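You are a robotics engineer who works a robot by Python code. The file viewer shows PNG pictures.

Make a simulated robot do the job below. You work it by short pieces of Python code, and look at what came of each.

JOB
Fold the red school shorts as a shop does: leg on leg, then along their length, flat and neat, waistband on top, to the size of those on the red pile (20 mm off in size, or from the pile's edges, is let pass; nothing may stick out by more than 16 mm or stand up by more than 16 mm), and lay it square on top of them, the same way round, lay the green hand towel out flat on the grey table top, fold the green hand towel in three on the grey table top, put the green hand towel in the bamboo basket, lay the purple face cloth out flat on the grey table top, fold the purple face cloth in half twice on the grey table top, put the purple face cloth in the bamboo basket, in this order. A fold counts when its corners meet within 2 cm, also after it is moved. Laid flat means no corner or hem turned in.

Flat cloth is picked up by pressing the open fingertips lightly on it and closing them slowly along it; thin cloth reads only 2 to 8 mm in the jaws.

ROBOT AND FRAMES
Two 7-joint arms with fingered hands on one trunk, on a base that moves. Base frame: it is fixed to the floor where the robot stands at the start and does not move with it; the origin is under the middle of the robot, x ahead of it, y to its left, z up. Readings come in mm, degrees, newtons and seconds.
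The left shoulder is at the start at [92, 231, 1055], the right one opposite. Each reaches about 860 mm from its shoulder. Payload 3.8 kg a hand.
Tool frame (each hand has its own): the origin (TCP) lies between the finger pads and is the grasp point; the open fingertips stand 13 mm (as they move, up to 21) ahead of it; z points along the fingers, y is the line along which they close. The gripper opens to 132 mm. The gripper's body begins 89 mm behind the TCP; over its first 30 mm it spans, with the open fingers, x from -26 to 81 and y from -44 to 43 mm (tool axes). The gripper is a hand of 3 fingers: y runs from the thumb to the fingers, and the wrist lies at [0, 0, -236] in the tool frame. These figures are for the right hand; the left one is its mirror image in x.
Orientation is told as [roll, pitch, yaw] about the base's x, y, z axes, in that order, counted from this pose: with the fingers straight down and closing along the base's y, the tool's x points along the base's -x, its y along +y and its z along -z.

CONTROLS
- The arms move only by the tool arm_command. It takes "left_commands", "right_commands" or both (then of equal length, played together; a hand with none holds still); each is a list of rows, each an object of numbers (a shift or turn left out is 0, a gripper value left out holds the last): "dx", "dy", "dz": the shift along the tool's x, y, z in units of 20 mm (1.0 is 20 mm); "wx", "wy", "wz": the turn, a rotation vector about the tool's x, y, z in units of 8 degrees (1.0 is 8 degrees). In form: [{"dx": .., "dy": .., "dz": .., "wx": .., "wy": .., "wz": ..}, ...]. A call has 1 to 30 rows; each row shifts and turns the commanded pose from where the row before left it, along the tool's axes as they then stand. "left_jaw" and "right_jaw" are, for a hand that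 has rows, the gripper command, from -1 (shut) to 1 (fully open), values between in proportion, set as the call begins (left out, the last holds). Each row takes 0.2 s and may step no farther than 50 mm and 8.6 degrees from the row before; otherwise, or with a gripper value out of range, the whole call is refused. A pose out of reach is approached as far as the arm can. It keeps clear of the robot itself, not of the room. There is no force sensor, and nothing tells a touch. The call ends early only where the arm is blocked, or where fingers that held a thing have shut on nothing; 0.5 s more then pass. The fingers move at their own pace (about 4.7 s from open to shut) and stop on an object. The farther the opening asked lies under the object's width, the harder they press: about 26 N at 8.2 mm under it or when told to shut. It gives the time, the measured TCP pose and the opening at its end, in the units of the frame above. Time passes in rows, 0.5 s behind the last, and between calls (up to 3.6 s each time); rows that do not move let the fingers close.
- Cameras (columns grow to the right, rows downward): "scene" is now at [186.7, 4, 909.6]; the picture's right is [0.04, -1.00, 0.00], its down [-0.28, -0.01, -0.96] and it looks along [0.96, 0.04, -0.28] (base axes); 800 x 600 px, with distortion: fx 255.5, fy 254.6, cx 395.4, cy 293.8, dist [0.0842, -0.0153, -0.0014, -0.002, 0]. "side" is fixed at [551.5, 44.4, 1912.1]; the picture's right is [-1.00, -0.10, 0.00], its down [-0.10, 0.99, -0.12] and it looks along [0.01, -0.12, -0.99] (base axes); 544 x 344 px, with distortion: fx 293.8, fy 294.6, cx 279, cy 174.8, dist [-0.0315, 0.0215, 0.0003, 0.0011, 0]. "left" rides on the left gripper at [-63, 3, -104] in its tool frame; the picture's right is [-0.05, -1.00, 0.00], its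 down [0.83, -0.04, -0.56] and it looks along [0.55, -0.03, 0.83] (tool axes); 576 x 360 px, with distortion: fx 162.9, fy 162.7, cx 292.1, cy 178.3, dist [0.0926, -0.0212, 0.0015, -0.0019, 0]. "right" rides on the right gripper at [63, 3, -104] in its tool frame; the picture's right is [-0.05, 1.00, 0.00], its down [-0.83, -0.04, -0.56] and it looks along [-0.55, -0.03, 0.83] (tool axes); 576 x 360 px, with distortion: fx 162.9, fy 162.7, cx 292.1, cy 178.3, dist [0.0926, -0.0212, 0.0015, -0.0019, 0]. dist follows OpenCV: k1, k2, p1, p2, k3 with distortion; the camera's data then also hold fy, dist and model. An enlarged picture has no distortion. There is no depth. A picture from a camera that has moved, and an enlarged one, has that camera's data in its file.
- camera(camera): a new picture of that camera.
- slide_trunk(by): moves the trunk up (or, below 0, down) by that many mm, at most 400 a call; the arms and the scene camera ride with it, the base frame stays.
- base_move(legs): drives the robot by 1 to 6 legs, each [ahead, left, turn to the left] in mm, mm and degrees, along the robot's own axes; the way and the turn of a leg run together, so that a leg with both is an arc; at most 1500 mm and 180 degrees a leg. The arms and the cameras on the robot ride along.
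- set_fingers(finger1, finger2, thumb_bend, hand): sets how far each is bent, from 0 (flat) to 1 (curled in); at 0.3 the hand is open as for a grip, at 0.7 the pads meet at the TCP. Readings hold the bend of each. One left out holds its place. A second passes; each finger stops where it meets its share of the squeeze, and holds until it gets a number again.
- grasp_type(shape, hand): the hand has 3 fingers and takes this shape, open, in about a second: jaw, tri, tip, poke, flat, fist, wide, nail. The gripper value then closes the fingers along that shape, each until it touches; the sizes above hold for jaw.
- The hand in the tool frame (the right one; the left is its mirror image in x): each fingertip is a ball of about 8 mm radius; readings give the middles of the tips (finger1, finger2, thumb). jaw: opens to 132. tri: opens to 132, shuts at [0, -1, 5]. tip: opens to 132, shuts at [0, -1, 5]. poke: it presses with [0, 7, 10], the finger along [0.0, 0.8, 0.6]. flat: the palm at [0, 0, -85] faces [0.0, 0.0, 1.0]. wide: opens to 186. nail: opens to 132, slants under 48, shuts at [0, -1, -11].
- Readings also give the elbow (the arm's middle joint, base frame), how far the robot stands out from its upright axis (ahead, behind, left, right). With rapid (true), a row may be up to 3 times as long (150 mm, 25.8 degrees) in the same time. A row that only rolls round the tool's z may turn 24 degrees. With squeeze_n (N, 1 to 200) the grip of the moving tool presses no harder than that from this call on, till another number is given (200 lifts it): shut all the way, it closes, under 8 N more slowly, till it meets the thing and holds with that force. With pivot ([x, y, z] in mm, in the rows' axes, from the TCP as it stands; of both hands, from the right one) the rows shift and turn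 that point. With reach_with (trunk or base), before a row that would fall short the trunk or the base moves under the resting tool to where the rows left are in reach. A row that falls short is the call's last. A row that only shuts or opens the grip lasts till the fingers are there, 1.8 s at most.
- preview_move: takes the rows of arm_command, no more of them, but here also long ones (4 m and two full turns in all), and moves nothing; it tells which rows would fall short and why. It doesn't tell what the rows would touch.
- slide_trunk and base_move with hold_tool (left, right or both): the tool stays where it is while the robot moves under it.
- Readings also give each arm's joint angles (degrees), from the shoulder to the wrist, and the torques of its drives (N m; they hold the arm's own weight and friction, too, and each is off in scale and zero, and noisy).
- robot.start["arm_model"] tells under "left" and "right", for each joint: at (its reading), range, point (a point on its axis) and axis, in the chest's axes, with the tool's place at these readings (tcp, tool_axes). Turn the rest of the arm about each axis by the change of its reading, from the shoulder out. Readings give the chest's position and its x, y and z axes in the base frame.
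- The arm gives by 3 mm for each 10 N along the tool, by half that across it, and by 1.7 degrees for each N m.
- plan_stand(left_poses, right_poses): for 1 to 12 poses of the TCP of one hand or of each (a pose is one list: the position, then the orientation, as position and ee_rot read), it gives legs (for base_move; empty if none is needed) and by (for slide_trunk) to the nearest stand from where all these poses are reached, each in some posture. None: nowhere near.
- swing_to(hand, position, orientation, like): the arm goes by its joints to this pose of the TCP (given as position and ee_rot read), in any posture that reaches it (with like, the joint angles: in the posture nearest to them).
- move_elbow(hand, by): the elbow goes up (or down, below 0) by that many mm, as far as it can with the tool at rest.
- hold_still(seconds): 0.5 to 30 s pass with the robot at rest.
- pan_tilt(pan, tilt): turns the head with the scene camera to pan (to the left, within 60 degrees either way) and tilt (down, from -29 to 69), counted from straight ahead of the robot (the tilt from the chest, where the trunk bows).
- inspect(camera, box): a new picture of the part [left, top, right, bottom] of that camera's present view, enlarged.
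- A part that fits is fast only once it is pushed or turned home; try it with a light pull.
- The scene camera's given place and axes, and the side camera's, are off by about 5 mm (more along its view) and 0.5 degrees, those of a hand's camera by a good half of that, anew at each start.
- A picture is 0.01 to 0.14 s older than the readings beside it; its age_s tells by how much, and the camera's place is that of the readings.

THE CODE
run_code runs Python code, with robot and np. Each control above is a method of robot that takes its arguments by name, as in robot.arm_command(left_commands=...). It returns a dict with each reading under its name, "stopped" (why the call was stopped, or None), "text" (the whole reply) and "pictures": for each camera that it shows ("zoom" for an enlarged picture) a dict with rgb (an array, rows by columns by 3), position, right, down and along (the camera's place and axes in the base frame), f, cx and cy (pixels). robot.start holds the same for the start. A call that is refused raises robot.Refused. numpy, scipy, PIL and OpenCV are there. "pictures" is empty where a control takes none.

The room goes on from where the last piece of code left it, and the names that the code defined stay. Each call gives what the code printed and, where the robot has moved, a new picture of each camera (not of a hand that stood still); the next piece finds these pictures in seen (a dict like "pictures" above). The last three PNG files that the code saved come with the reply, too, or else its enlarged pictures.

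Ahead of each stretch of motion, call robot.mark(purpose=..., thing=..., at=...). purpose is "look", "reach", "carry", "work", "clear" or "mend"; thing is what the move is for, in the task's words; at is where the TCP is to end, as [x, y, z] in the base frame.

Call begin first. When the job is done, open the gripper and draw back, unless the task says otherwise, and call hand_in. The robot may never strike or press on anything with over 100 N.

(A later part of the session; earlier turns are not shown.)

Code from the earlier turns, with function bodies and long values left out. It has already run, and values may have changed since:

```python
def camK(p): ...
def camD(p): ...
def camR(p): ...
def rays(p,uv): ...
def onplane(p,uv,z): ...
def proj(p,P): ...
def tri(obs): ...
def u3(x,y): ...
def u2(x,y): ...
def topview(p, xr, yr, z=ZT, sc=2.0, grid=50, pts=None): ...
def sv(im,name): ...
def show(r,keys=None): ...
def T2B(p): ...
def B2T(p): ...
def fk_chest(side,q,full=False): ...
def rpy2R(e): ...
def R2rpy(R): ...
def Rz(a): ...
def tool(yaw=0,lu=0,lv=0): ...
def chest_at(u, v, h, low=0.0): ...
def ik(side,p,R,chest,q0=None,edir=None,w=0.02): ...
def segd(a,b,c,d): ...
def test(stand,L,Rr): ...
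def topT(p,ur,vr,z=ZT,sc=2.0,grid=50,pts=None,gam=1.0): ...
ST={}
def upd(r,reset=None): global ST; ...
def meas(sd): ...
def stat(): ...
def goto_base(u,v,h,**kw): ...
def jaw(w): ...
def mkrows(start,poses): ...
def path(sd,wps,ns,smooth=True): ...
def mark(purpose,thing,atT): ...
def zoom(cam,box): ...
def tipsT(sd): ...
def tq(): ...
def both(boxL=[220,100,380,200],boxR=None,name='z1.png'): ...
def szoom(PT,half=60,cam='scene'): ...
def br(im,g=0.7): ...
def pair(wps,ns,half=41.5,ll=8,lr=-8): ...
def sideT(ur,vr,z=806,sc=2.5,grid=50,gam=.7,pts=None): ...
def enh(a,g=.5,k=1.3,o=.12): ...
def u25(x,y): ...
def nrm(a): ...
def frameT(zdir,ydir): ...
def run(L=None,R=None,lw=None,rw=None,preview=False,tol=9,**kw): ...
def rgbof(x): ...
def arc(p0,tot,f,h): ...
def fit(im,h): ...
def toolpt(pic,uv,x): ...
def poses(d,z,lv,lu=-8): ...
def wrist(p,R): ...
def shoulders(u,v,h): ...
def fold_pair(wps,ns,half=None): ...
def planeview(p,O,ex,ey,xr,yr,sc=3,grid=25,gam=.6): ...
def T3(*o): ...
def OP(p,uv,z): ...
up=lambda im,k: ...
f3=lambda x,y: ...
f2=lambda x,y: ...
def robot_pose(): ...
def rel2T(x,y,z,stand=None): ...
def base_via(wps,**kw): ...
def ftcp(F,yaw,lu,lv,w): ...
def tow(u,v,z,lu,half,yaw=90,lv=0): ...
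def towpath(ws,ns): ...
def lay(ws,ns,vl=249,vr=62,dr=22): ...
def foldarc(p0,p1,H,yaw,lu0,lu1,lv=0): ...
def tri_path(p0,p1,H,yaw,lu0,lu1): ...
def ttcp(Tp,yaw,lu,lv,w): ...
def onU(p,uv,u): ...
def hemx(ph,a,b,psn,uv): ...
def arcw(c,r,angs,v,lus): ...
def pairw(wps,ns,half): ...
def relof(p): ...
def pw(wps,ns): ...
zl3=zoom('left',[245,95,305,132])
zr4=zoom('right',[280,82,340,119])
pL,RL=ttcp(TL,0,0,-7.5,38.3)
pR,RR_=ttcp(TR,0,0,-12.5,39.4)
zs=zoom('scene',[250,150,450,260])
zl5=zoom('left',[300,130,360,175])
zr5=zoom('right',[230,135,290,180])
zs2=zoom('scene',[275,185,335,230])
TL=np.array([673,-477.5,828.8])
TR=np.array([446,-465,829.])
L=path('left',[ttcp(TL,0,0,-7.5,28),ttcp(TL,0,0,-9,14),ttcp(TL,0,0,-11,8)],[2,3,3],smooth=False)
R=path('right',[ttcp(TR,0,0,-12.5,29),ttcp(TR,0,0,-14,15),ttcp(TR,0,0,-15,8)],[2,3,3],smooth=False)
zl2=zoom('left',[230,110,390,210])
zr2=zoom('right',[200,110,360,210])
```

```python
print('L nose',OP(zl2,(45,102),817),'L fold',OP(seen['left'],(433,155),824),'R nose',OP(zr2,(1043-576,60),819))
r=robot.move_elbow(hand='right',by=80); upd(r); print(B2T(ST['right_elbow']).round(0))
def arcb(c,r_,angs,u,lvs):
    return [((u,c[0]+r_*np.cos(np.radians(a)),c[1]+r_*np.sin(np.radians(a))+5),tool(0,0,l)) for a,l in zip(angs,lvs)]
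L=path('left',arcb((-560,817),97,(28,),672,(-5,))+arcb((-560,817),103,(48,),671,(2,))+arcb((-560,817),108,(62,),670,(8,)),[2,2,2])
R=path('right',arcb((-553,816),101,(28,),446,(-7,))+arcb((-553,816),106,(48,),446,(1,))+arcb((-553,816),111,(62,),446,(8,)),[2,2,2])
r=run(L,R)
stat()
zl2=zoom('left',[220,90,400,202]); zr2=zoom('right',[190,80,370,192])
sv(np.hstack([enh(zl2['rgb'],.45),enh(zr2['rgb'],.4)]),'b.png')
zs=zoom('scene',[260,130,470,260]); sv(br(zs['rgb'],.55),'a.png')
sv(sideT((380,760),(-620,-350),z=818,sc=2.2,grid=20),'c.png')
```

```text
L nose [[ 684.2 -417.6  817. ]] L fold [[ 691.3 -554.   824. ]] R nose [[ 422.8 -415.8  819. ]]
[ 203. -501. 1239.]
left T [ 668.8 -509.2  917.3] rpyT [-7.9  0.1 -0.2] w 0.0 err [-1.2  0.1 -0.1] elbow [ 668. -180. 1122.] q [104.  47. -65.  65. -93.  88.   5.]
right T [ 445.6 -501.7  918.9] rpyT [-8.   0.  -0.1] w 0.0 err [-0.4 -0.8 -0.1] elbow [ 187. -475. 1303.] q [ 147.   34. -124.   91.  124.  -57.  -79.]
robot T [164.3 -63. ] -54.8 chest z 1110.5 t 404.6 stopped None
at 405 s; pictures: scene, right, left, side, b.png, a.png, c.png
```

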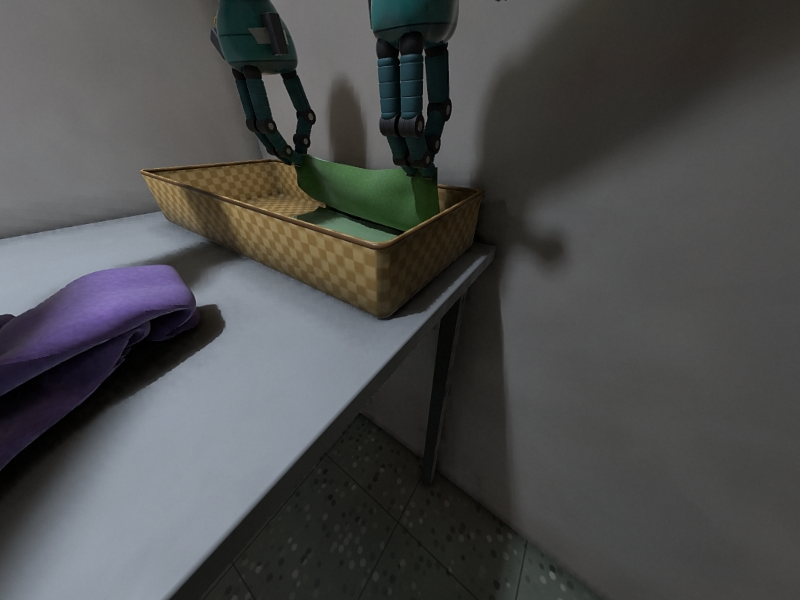

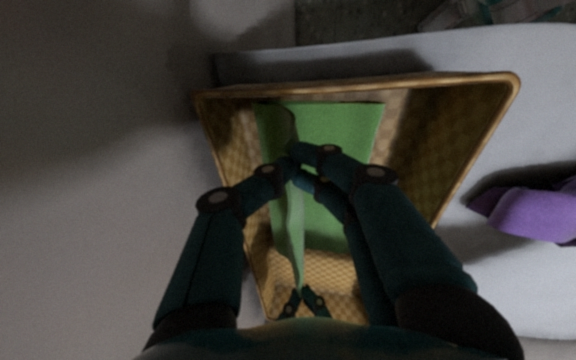

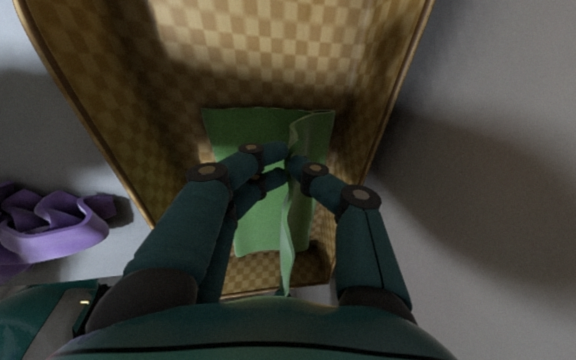

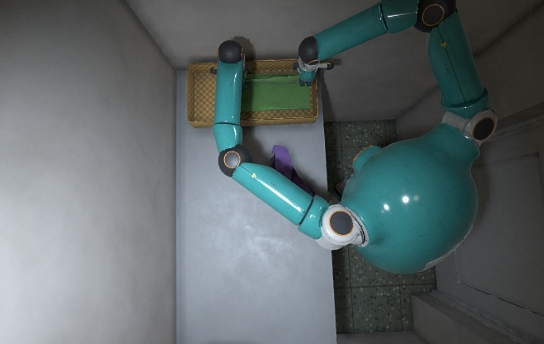

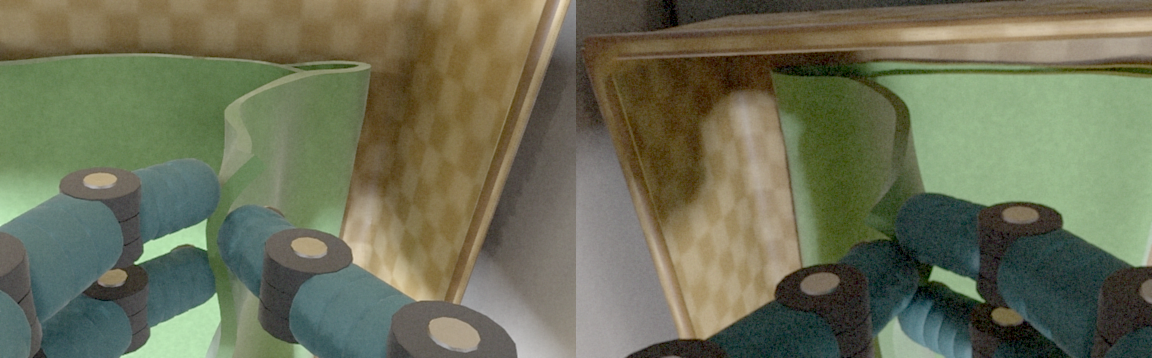

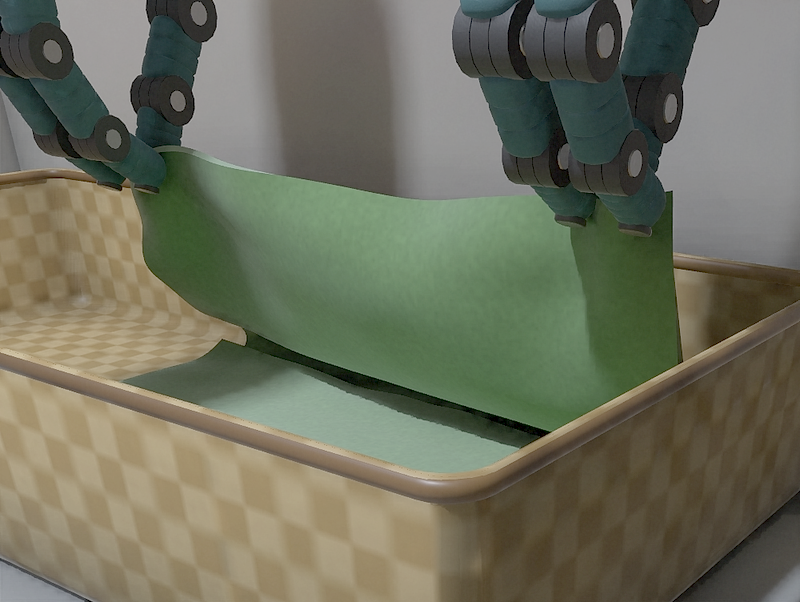

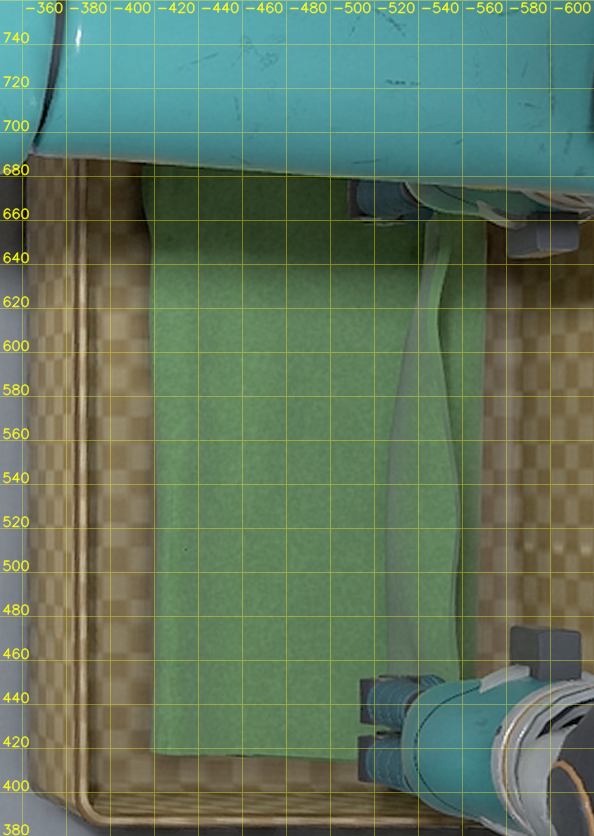

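```python
zs2=zoom('scene',[305,195,415,250]); sv(enh(zs2['rgb'],.45),'a.png')
for u in (686,690,694): print('far inner',onU(zs,(221,340),u))
for uv in ((300,365),(400,396),(470,416),(535,437)): print(uv,[OP(zs,uv,z)[0].round(0) for z in (816,820,824)])
print('L fold',OP(zl2,(370,66),820),'R fold',OP(zr2,(772-576,72),820))
pl=seen['left'];pr=seen['right']
print('L nose',OP(pl,(201.5,108),817),'R nose',OP(pr,(384.5,103),819))
zl5=zoom('left',[285,98,345,135]); zr5=zoom('right',[245,90,305,127])
zl6=zoom('left',[255,215,335,265]); zr6=zoom('right',[255,210,335,260])
sv(np.vstack([np.hstack([enh(zl5['rgb'],.4),enh(zr5['rgb'],.3)]),np.hstack([enh(zl6['rgb'],.4),enh(zr6['rgb'],.3)])]),'b.png')
```

```text
far inner [[ 686.  -544.9  821.2]]
far inner [[ 690.  -548.1  819.8]]
far inner [[ 694.  -551.3  818.5]]
(300, 365) [array([ 637., -550.,  816.]), array([ 627., -541.,  820.]), array([ 618., -532.,  824.])]
(400, 396) [array([ 569., -543.,  816.]), array([ 561., -534.,  820.]), array([ 553., -525.,  824.])]
(470, 416) [array([ 528., -541.,  816.]), array([ 521., -532.,  820.]), array([ 514., -523.,  824.])]
(535, 437) [array([ 492., -536.,  816.]), array([ 486., -528.,  820.]), array([ 480., -519.,  824.])]
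L fold [[ 691.3 -572.9  820. ]] R fold [[ 415.1 -561.5  820. ]]
L nose [[ 689.5 -423.7  817. ]] R nose [[ 420.5 -416.4  819. ]]
at 405 s; pictures: a.png, b.png
```

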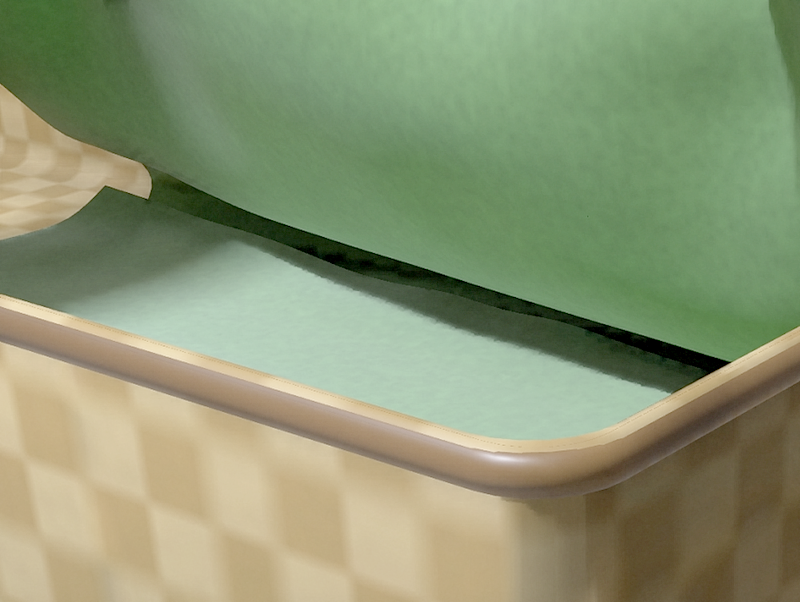

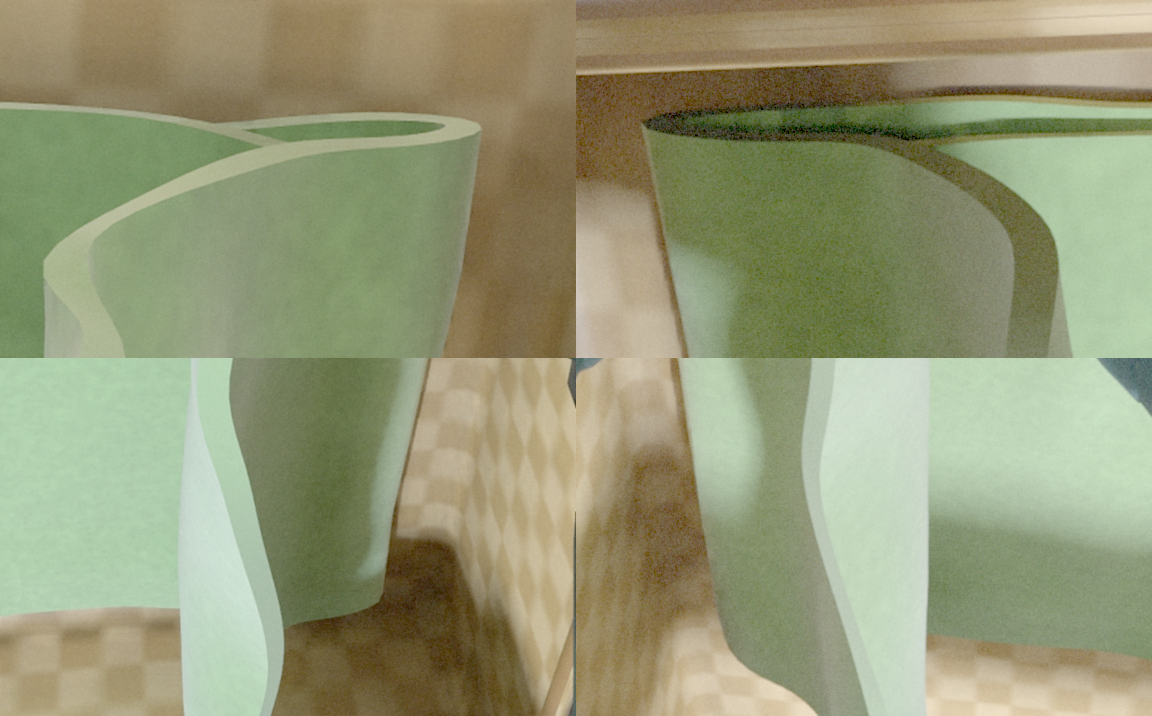

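```python
mark('work','green hand towel',(669,-442,843))
L=path('left',arcb((-560,817),128,(57,),669.5,(6,))+arcb((-560,817),132,(51,),669,(6,))+arcb((-560,817),128,(38,),669,(5,)),[2,1,2])
R=path('right',arcb((-553,816),124,(57,),444.5,(6,))+arcb((-553,816),127,(51,),443.5,(6,))+arcb((-553,816),124,(38,),443.5,(5,)),[2,1,2])
r=run(L,R)
stat()
zl2=zoom('left',[220,90,400,202]); zr2=zoom('right',[190,80,370,192])
sv(np.hstack([enh(zl2['rgb'],.45),enh(zr2['rgb'],.4)]),'b.png')
zs=zoom('scene',[260,130,470,260]); sv(br(zs['rgb'],.55),'a.png')
sv(sideT((380,760),(-620,-350),z=818,sc=2.2,grid=20),'c.png')
```

```text
left T [ 667.8 -459.1  900.7] rpyT [-5.1 -0.1 -0.2] w 0.0 err [-1.2  0.  -0.1] elbow [ 691. -140. 1116.] q [100.  54. -66.  78. -92.  89.  10.]
right T [ 442.8 -456.   897. ] rpyT [-4.8 -0.1 -0.1] w 0.0 err [-0.7 -0.7 -0.3] elbow [ 197. -469. 1301.] q [ 146.   32. -124.   96.  124.  -53.  -74.]
robot T [164.3 -63. ] -54.8 chest z 1110.9 t 406.3 stopped None
at 406 s; pictures: scene, right, left, side, b.png, a.png, c.png
```

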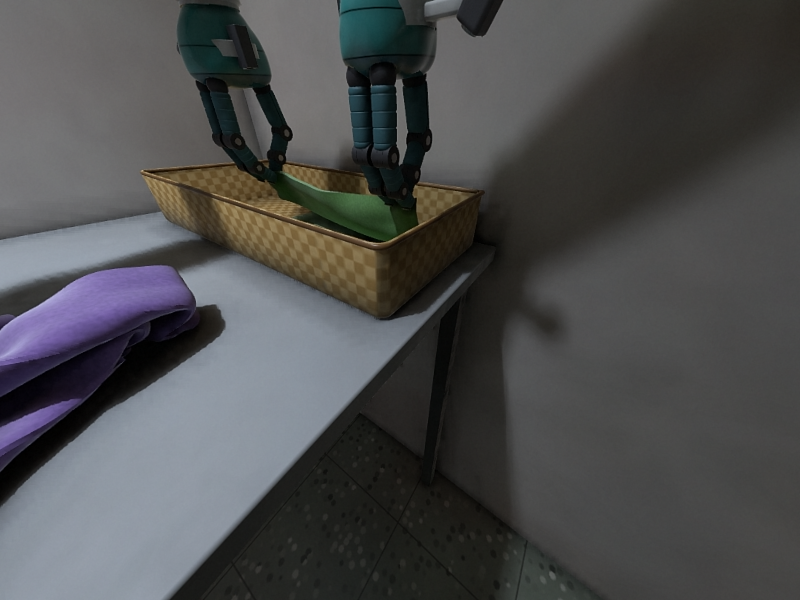

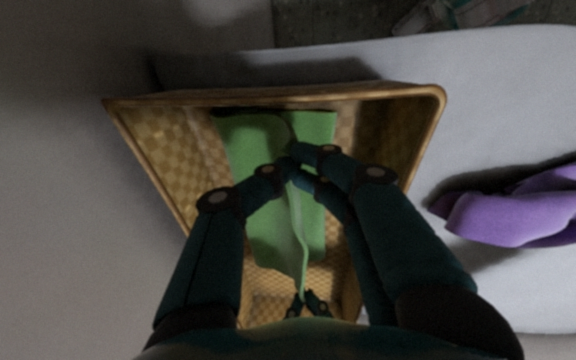

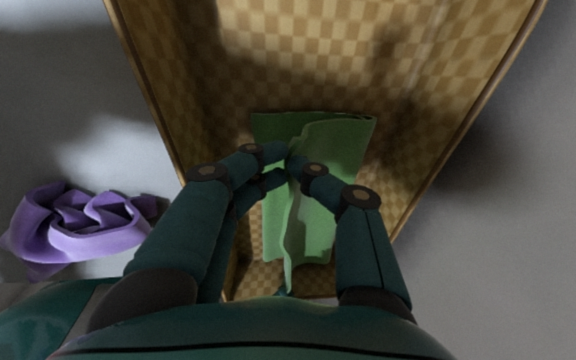

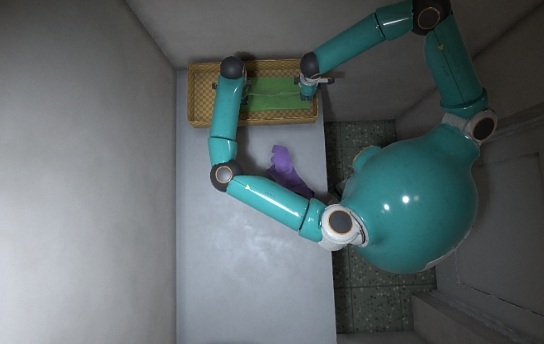

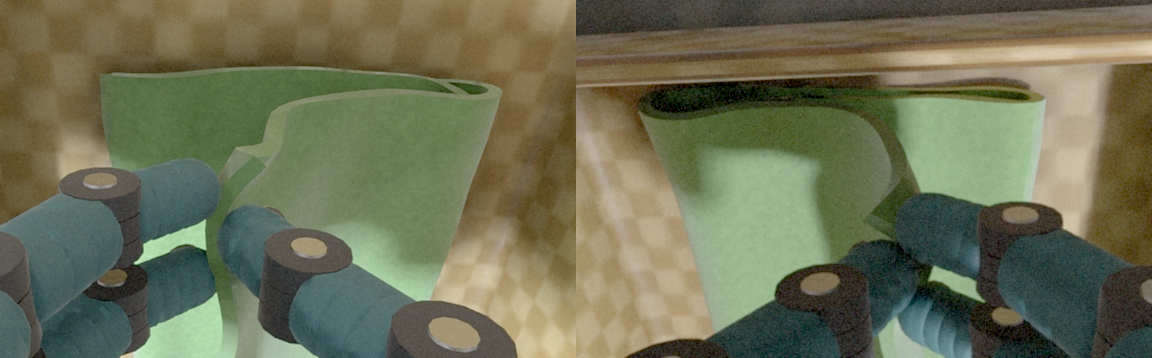

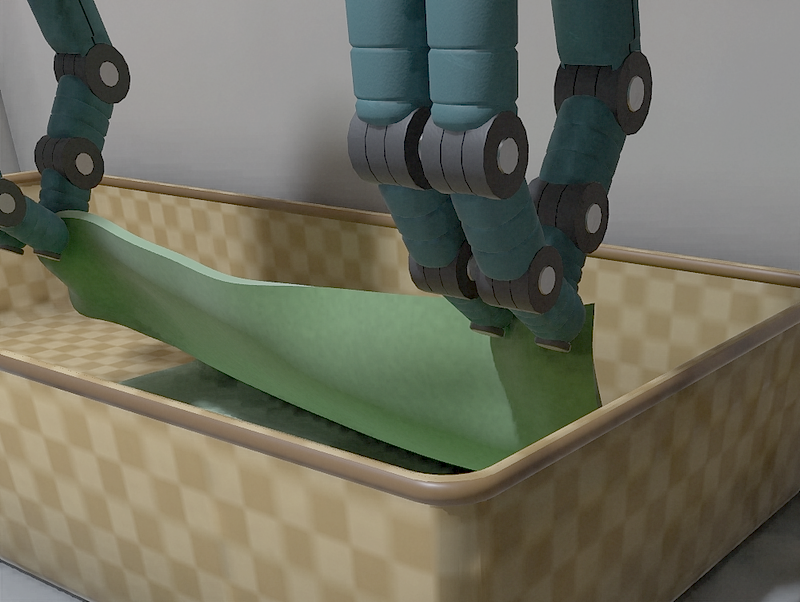

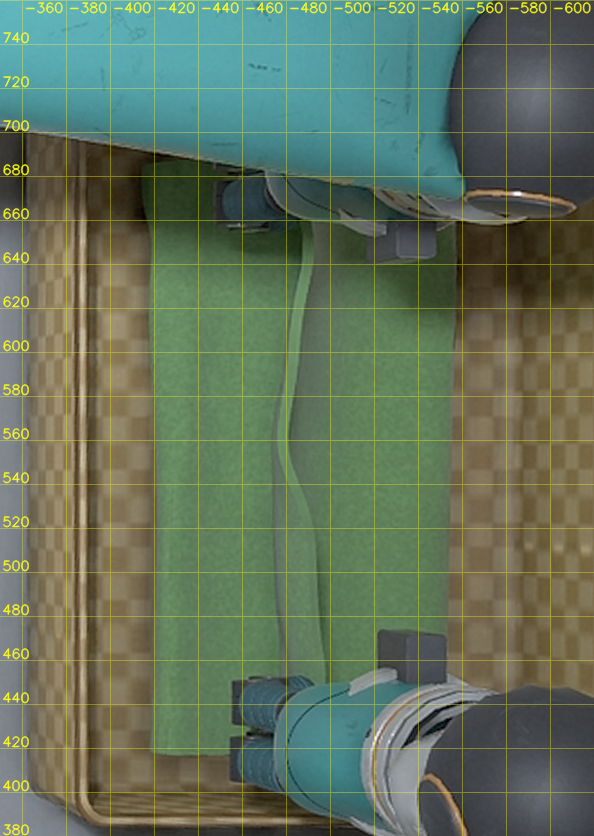

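```python
print('L fold',OP(zl2,(502,92),821),'nose',OP(zl2,(101,75),817),'inner',OP(zl2,(464,93),824))
print('R fold',OP(zr2,(637-576,104),820),'nose',OP(zr2,(1047-576,98),818))
zl5=zoom('left',[335,100,385,131]); zr5=zoom('right',[203,97,263,134])
sv(np.hstack([enh(zl5['rgb'],.4),enh(zr5['rgb'],.3)]),'b.png')
```

```text
L fold [[ 687.6 -560.2  821. ]] nose [[ 688.3 -421.2  817. ]] inner [[ 687.6 -544.7  824. ]]
R fold [[ 416.6 -550.6  820. ]] nose [[ 419.9 -414.5  818. ]]
at 406 s; pictures: b.png
```

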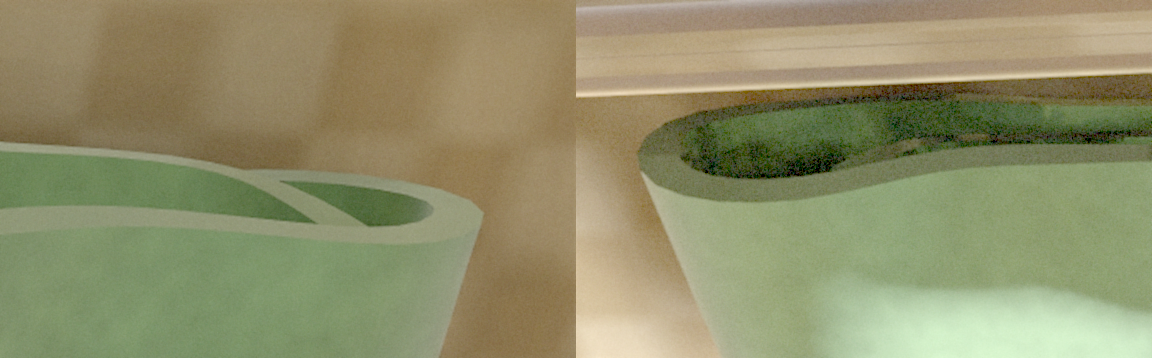

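```python
L=path('left',[((669,-448,871),tool(0,0,3)),((669,-442.5,843),tool(0,0,0))],[2,2])
R=path('right',[((443.5,-443,869),tool(0,0,3)),((443.5,-438,844),tool(0,0,0))],[2,2])
r=run(L,R)
stat()
zl2=zoom('left',[240,100,450,231]); zr2=zoom('right',[150,90,360,221])
sv(np.hstack([enh(zl2['rgb'],.45),enh(zr2['rgb'],.4)]),'b.png')
sv(sideT((380,760),(-620,-350),z=818,sc=2.2,grid=20),'c.png')
```

```text
left T [ 668.2 -442.7  843.2] rpyT [ 0.1  0.1 -0.2] w 0.0 err [-0.8 -0.2  0.2] elbow [ 687. -145. 1091.] q [ 97.  52. -68.  75. -94.  88.   9.]
right T [ 442.7 -438.9  844.5] rpyT [ 0.1  0.1 -0.1] w 0.0 err [-0.8 -0.9  0.5] elbow [ 211. -481. 1266.] q [ 140.   30. -124.   95.  124.  -48.  -74.]
robot T [164.3 -62.9] -54.8 chest z 1111.0 t 407.8 stopped None
at 408 s; pictures: scene, right, left, side, b.png, c.png
```

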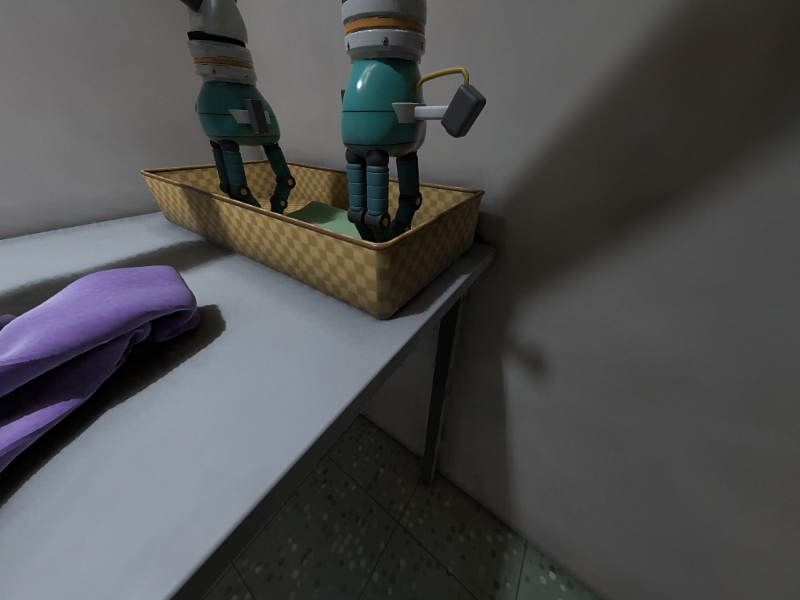

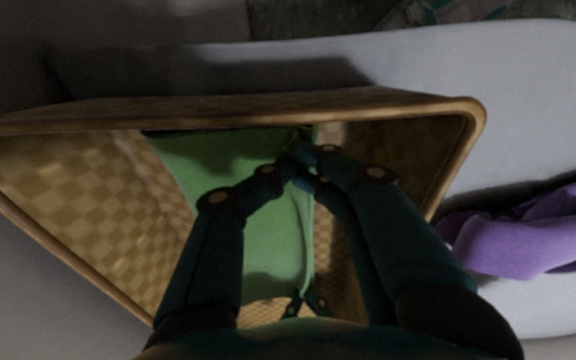

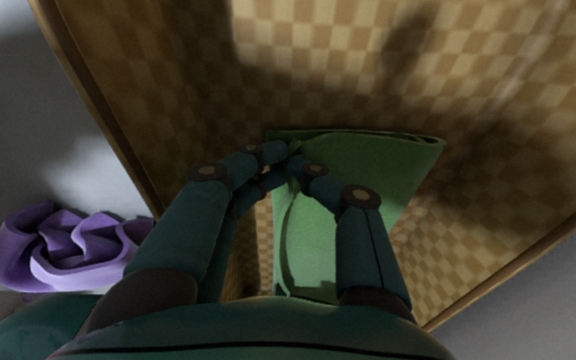

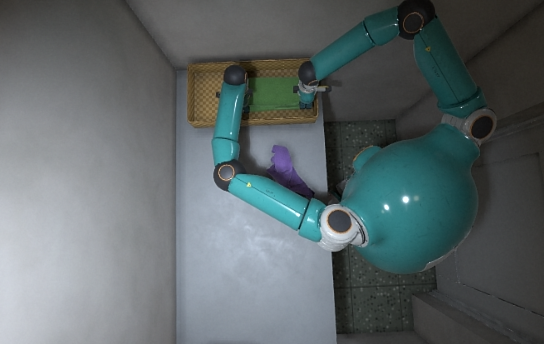

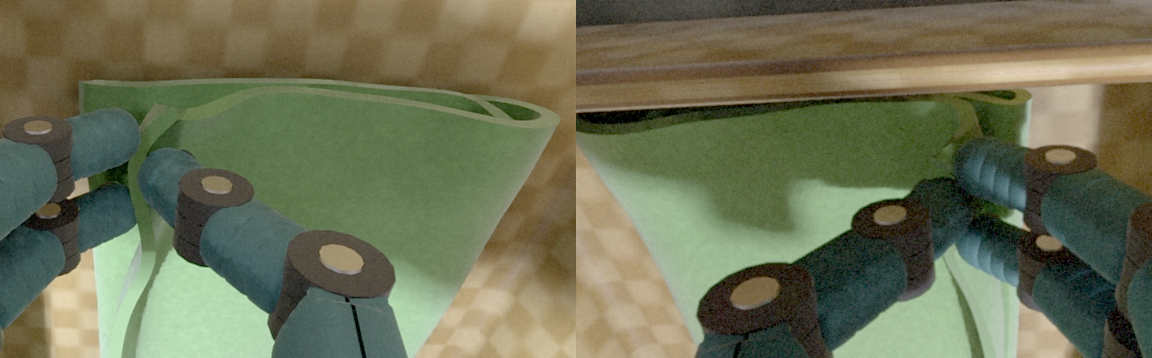

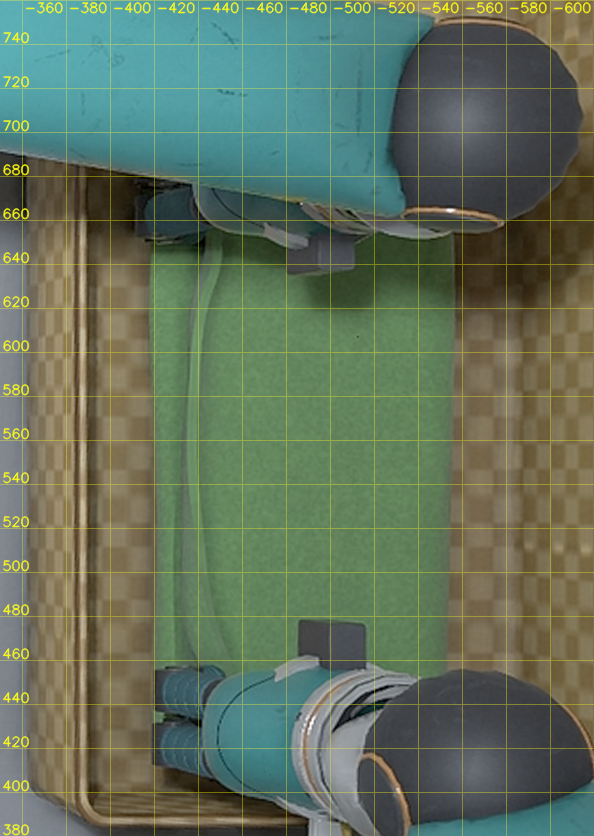

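```python
mark('clear','green hand towel',(669,-445,905))
L=path('left',[((669,-441,848),tool(0,0,0)),((669,-439,856),None),((669,-440,876),tool(0,0,2)),((672,-445,905),tool(0,0,4))],[3,3,2,2])
R=path('right',[((443.5,-438,849),tool(0,0,0)),((443.5,-437,857),None),((445,-438,877),tool(0,0,2)),((446,-442,905),tool(0,0,4))],[3,3,2,2])
r=run(L,R,lw=38,rw=38)
stat()
zl2=zoom('left',[240,85,400,185]); zr2=zoom('right',[185,75,345,175])
sv(np.hstack([enh(zl2['rgb'],.45),enh(zr2['rgb'],.4)]),'b.png')
zlf=zoom('left',[255,235,345,291]); zrf=zoom('right',[240,230,330,286])
a=planeview(zlf,(420,0,0),(0,-1,0),(0,0,1),(400,580),(795,855),sc=6,grid=10,gam=.5)
b=planeview(zrf,(689,0,0),(0,-1,0),(0,0,1),(400,580),(795,855),sc=6,grid=10,gam=.5)
sv(np.vstack([a,b]),'a.png')
sv(sideT((380,760),(-620,-350),z=820,sc=2.2,grid=20),'c.png')
```

```text
left T [ 671.4 -444.7  905.3] rpyT [-4.  -0.2 -0.2] w 39.2 err [-0.6  0.3  0.3] elbow [ 697. -131. 1119.] q [100.  56. -65.  80. -92.  90.  10.]
right T [ 445.7 -443.1  905.2] rpyT [-4.1  0.  -0.1] w 40.3 err [-0.3 -1.1  0.2] elbow [ 198. -465. 1304.] q [ 147.   31. -122.   96.  126.  -54.  -73.]
robot T [164.3 -63. ] -54.8 chest z 1110.8 t 410.3 stopped None
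at 410 s; pictures: scene, right, left, side, b.png, a.png, c.png
```

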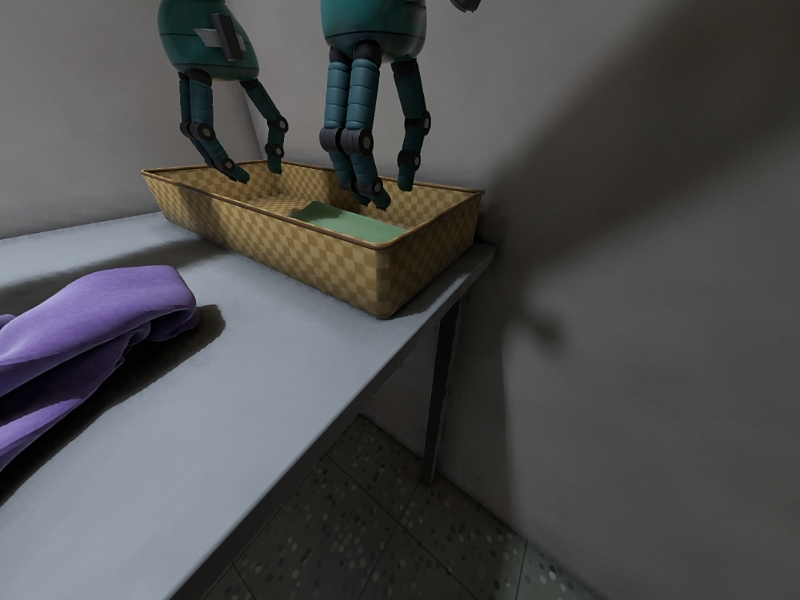

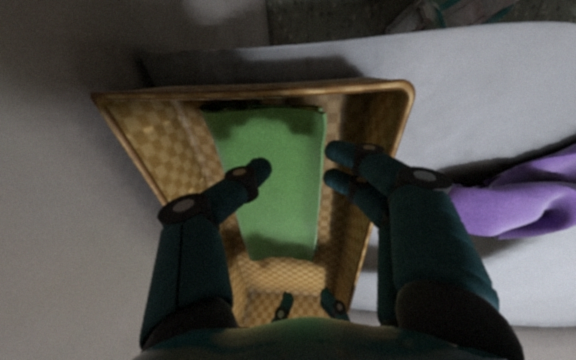

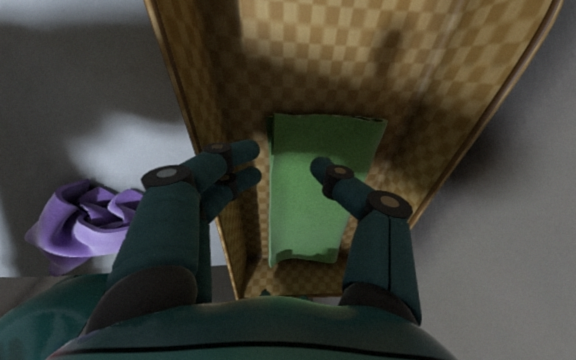

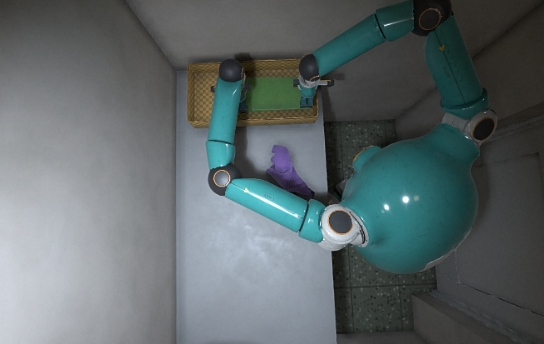

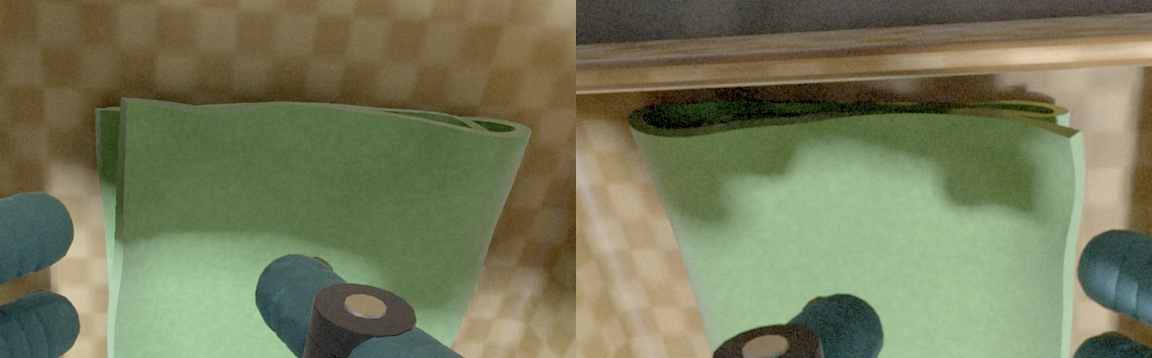

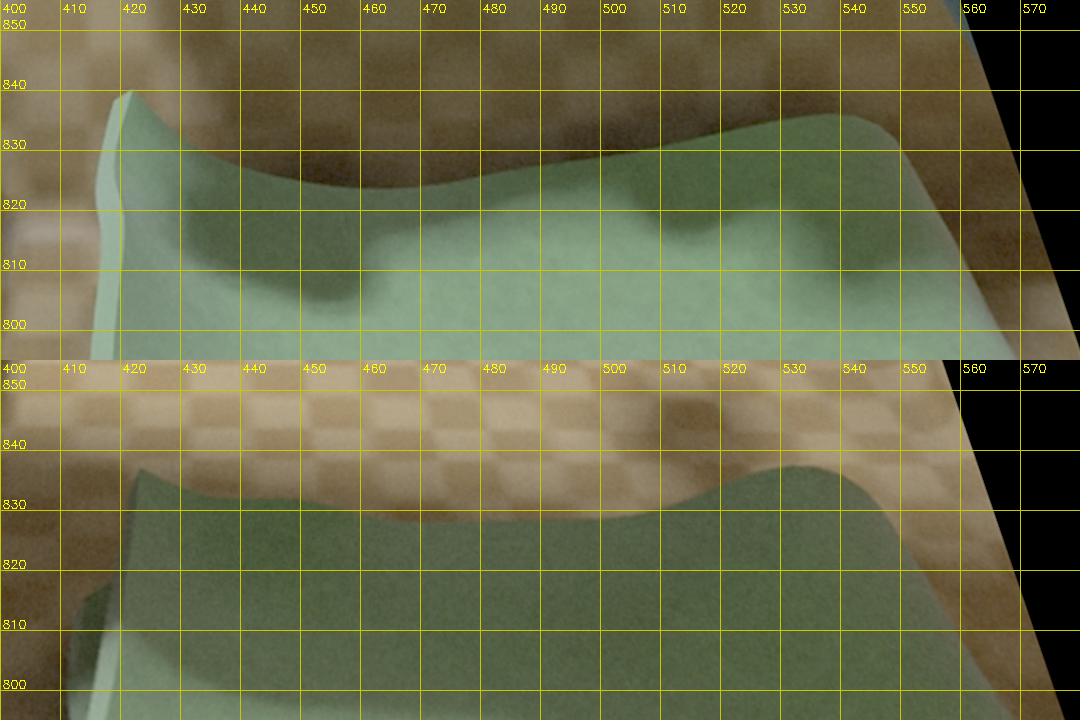

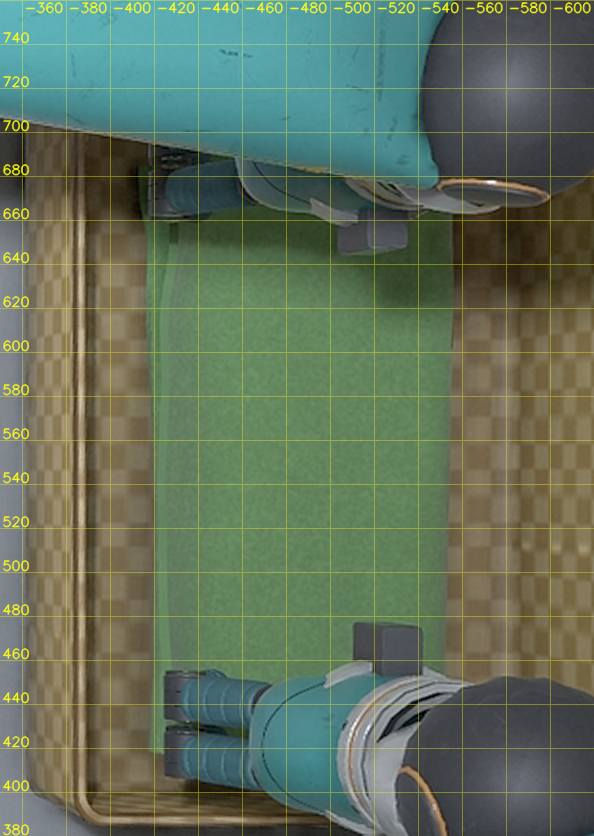

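```python
print('L nose',OP(zl2,(95,109),816),'corner',OP(zl2,(121,99),828),'fold',OP(zl2,(531,130),822),'inner',OP(zl2,(490,131),826))
print('R nose',OP(zr2,(1069-576,114),818),'corner',OP(zr2,(1080-576,131),838),'fold',OP(zr2,(628-576,119),820))
zl5=zoom('left',[345,104,393,134]); zr5=zoom('right',[195,92,255,129])
sv(np.hstack([enh(zl5['rgb'],.4),enh(zr5['rgb'],.3)]),'b.png')
PL=zoom('left',[15,160,175,290]); PR=zoom('right',[430,120,576,260]); PS=zoom('scene',[0,250,300,480]); PT=zoom('side',[255,135,335,205])
sv(np.hstack([up(enh(PL['rgb'],.5),1),up(enh(PR['rgb'],.5),1)]),'a.png')
sv(sideT((370,650),(-330,-40),z=815,sc=3.5,grid=20),'c.png')
```

```text
L nose [[ 688.8 -419.9  816. ]] corner [[ 694.7 -428.3  828. ]] fold [[ 688.3 -558.6  822. ]] inner [[ 688.6 -542.7  826. ]]
R nose [[ 420.4 -415.3  818. ]] corner [[ 420.9 -414.   838. ]] fold [[ 416.2 -549.8  820. ]]
at 410 s; pictures: b.png, a.png, c.png
```

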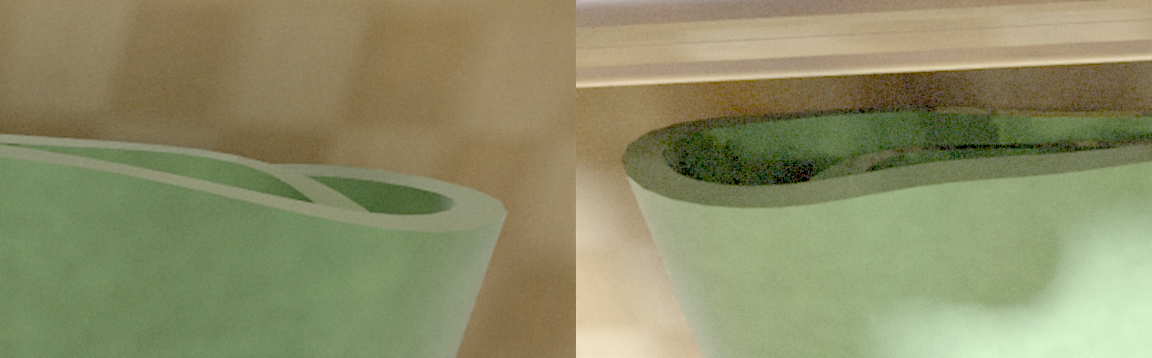

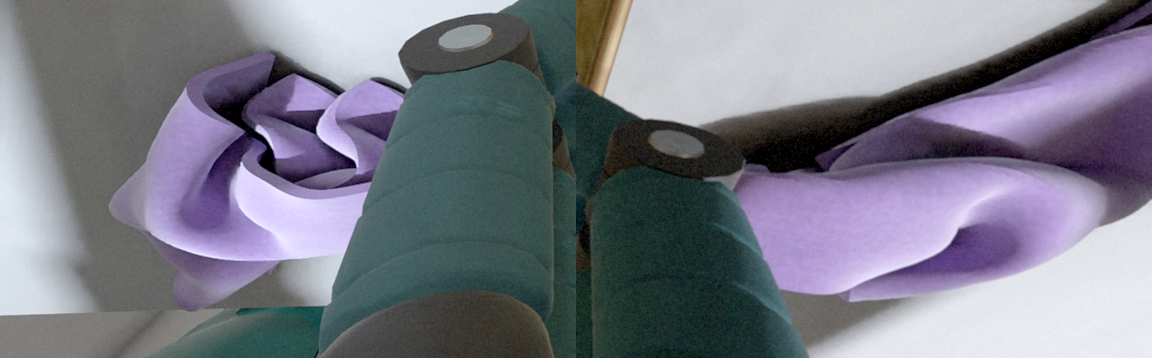

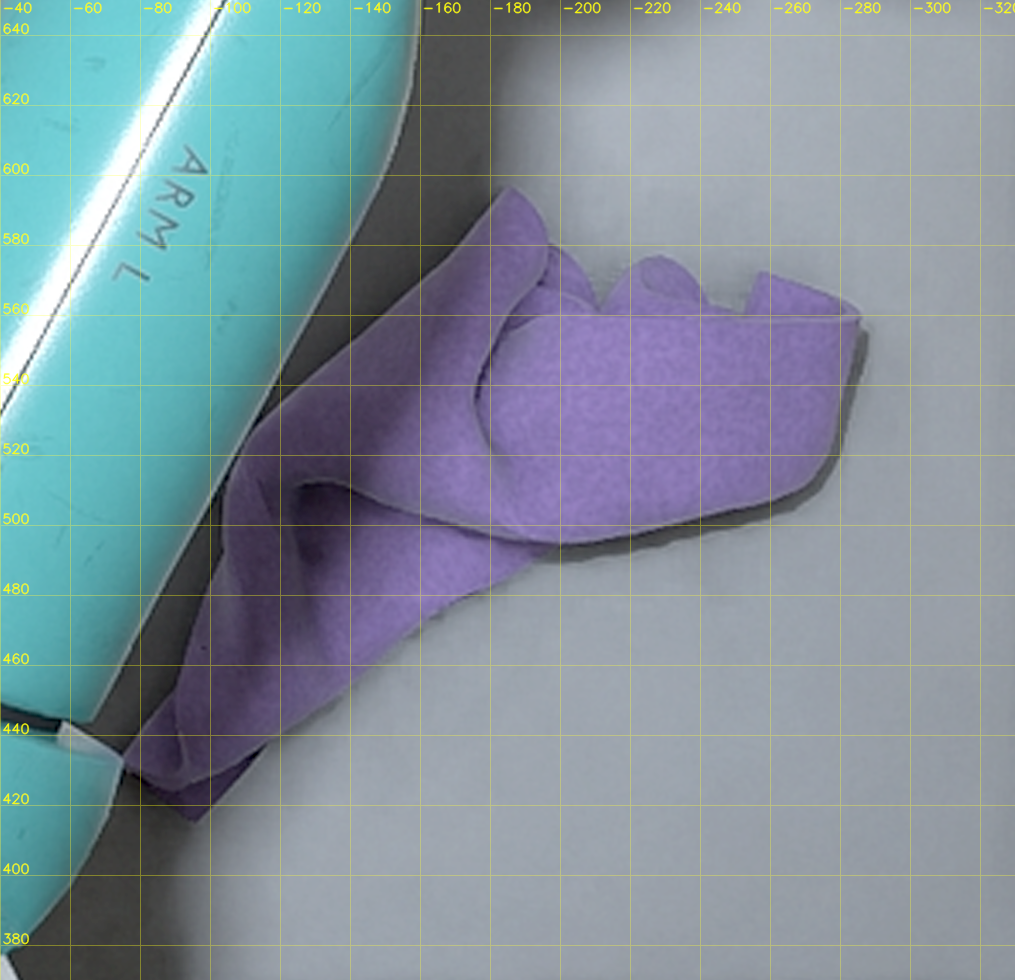

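```python
def stackzoom(cam,box,n=12):
    zz=[zoom(cam,box) for _ in range(n)]; p=dict(zz[0]); p['rgb']=np.mean([q['rgb'].astype(float) for q in zz],0); return p
def stretch(a,lo=1,hi=99,g=.7):
    a=a.astype(float); l,h=np.percentile(a,lo),np.percentile(a,hi); return (255*np.clip((a-l)/(h-l),0,1)**g).astype(np.uint8)
zr5=stackzoom('right',[197,98,257,135],16)
im=stretch(zr5['rgb'][:200],1,80,.6); sv(up(im,2),'b.png')
print(B2T(zr5['position']))
```

```text
[ 383.2 -432.7 1009.5]
at 410 s; pictures: b.png
```

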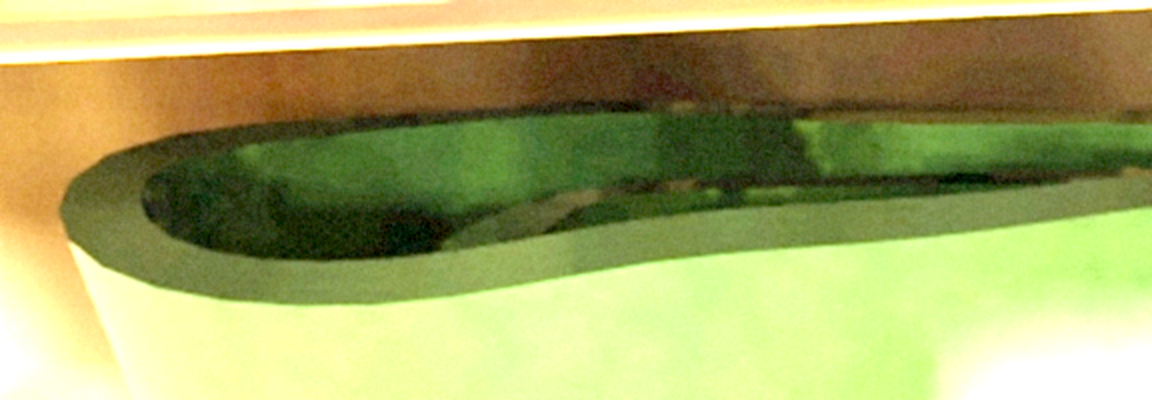

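```python
def q(uv): return (uv[0]/2,uv[1]/2)
print('bottom edge',[OP(zr5,q(uv),808)[0].round(1) for uv in ((1000,115),(700,108),(450,108),(300,122))])
print('inner flat',[OP(zr5,q(uv),813)[0].round(1) for uv in ((1100,172),(900,182),(700,187),(620,190))])
u0=OP(zr5,q((700,187)),813)[0][0]
print('inner curl',[onU(zr5,q(uv),u0)[0].round(1) for uv in ((620,190),(570,203),(510,220),(465,243),(443,245))])
print('top edge mid',[OP(zr5,q(uv),z)[0].round(1) for uv,z in (((1100,192),819),((800,227),823),((550,255),828),((330,282),832))])
print('fold',OP(zr5,q((60,208)),820))
```

```text
bottom edge [array([ 415.4, -497.2,  808. ]), array([ 414.3, -515.4,  808. ]), array([ 413.7, -530.9,  808. ]), array([ 414.1, -540.5,  808. ])]
inner flat [array([ 417.9, -490.2,  813. ]), array([ 418. , -502.3,  813. ]), array([ 417.8, -514.5,  813. ]), array([ 417.8, -519.4,  813. ])]
inner curl [array([ 417.8, -519.4,  812.9]), array([ 417.8, -521.2,  816.3]), array([ 417.8, -523. ,  820.6]), array([ 417.8, -523.1,  826.6]), array([ 417.8, -524.2,  826.9])]
top edge mid [array([ 417.9, -488.7,  819. ]), array([ 418.4, -505.1,  823. ]), array([ 418.3, -517.7,  828. ]), array([ 418.5, -528.6,  832. ])]
fold [[ 416.2 -550.   820. ]]
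at 410 s; pictures: none, as the robot has not moved
```

```python
Tp=np.array([430,-520,829.5])
p0,R0_=ttcp(Tp,-8,6,1,40)
print(p0)
mark('work','green hand towel',p0)
R=path('right',[(p0+[1,3,36],R0_),(p0,R0_),(p0+[0,-4,-0.5],R0_),(p0+[0,-4,-0.5],R0_),(p0+[2,-3,30],R0_),((447,-462,912),tool(-2,2,5))],[3,4,2,1,2,3])
L=path('left',[((668,-440,925),tool(0,0,5))],[4])
r=run(L,R)
stat()
zr5=stackzoom('right',[205,90,345,125],10)
sv(up(stretch(zr5['rgb'][80:280],1,90,.6),2),'b.png')
zlf=zoom('left',[255,225,345,281])
a=planeview(zlf,(420,0,0),(0,-1,0),(0,0,1),(400,580),(795,855),sc=6,grid=10,gam=.5); sv(a,'a.png')
```

```text
[ 434.4 -491.2  832.6]
left T [ 667.  -439.3  924.9] rpyT [-4.7 -0.1 -0.2] w 39.2 err [-1.   0.7 -0.1] elbow [ 699. -125. 1127.] q [101.  58. -64.  82. -91.  92.  12.]
right T [ 446.  -462.7  912. ] rpyT [-5.3  1.9 -2. ] w 38.3 err [-1.  -0.7  0. ] elbow [ 199. -465. 1302.] q [ 147.   31. -123.   93.  127.  -58.  -75.]
robot T [164.3 -62.9] -54.8 chest z 1110.4 t 413.8 stopped None
at 414 s; pictures: scene, right, left, side, b.png, a.png
```

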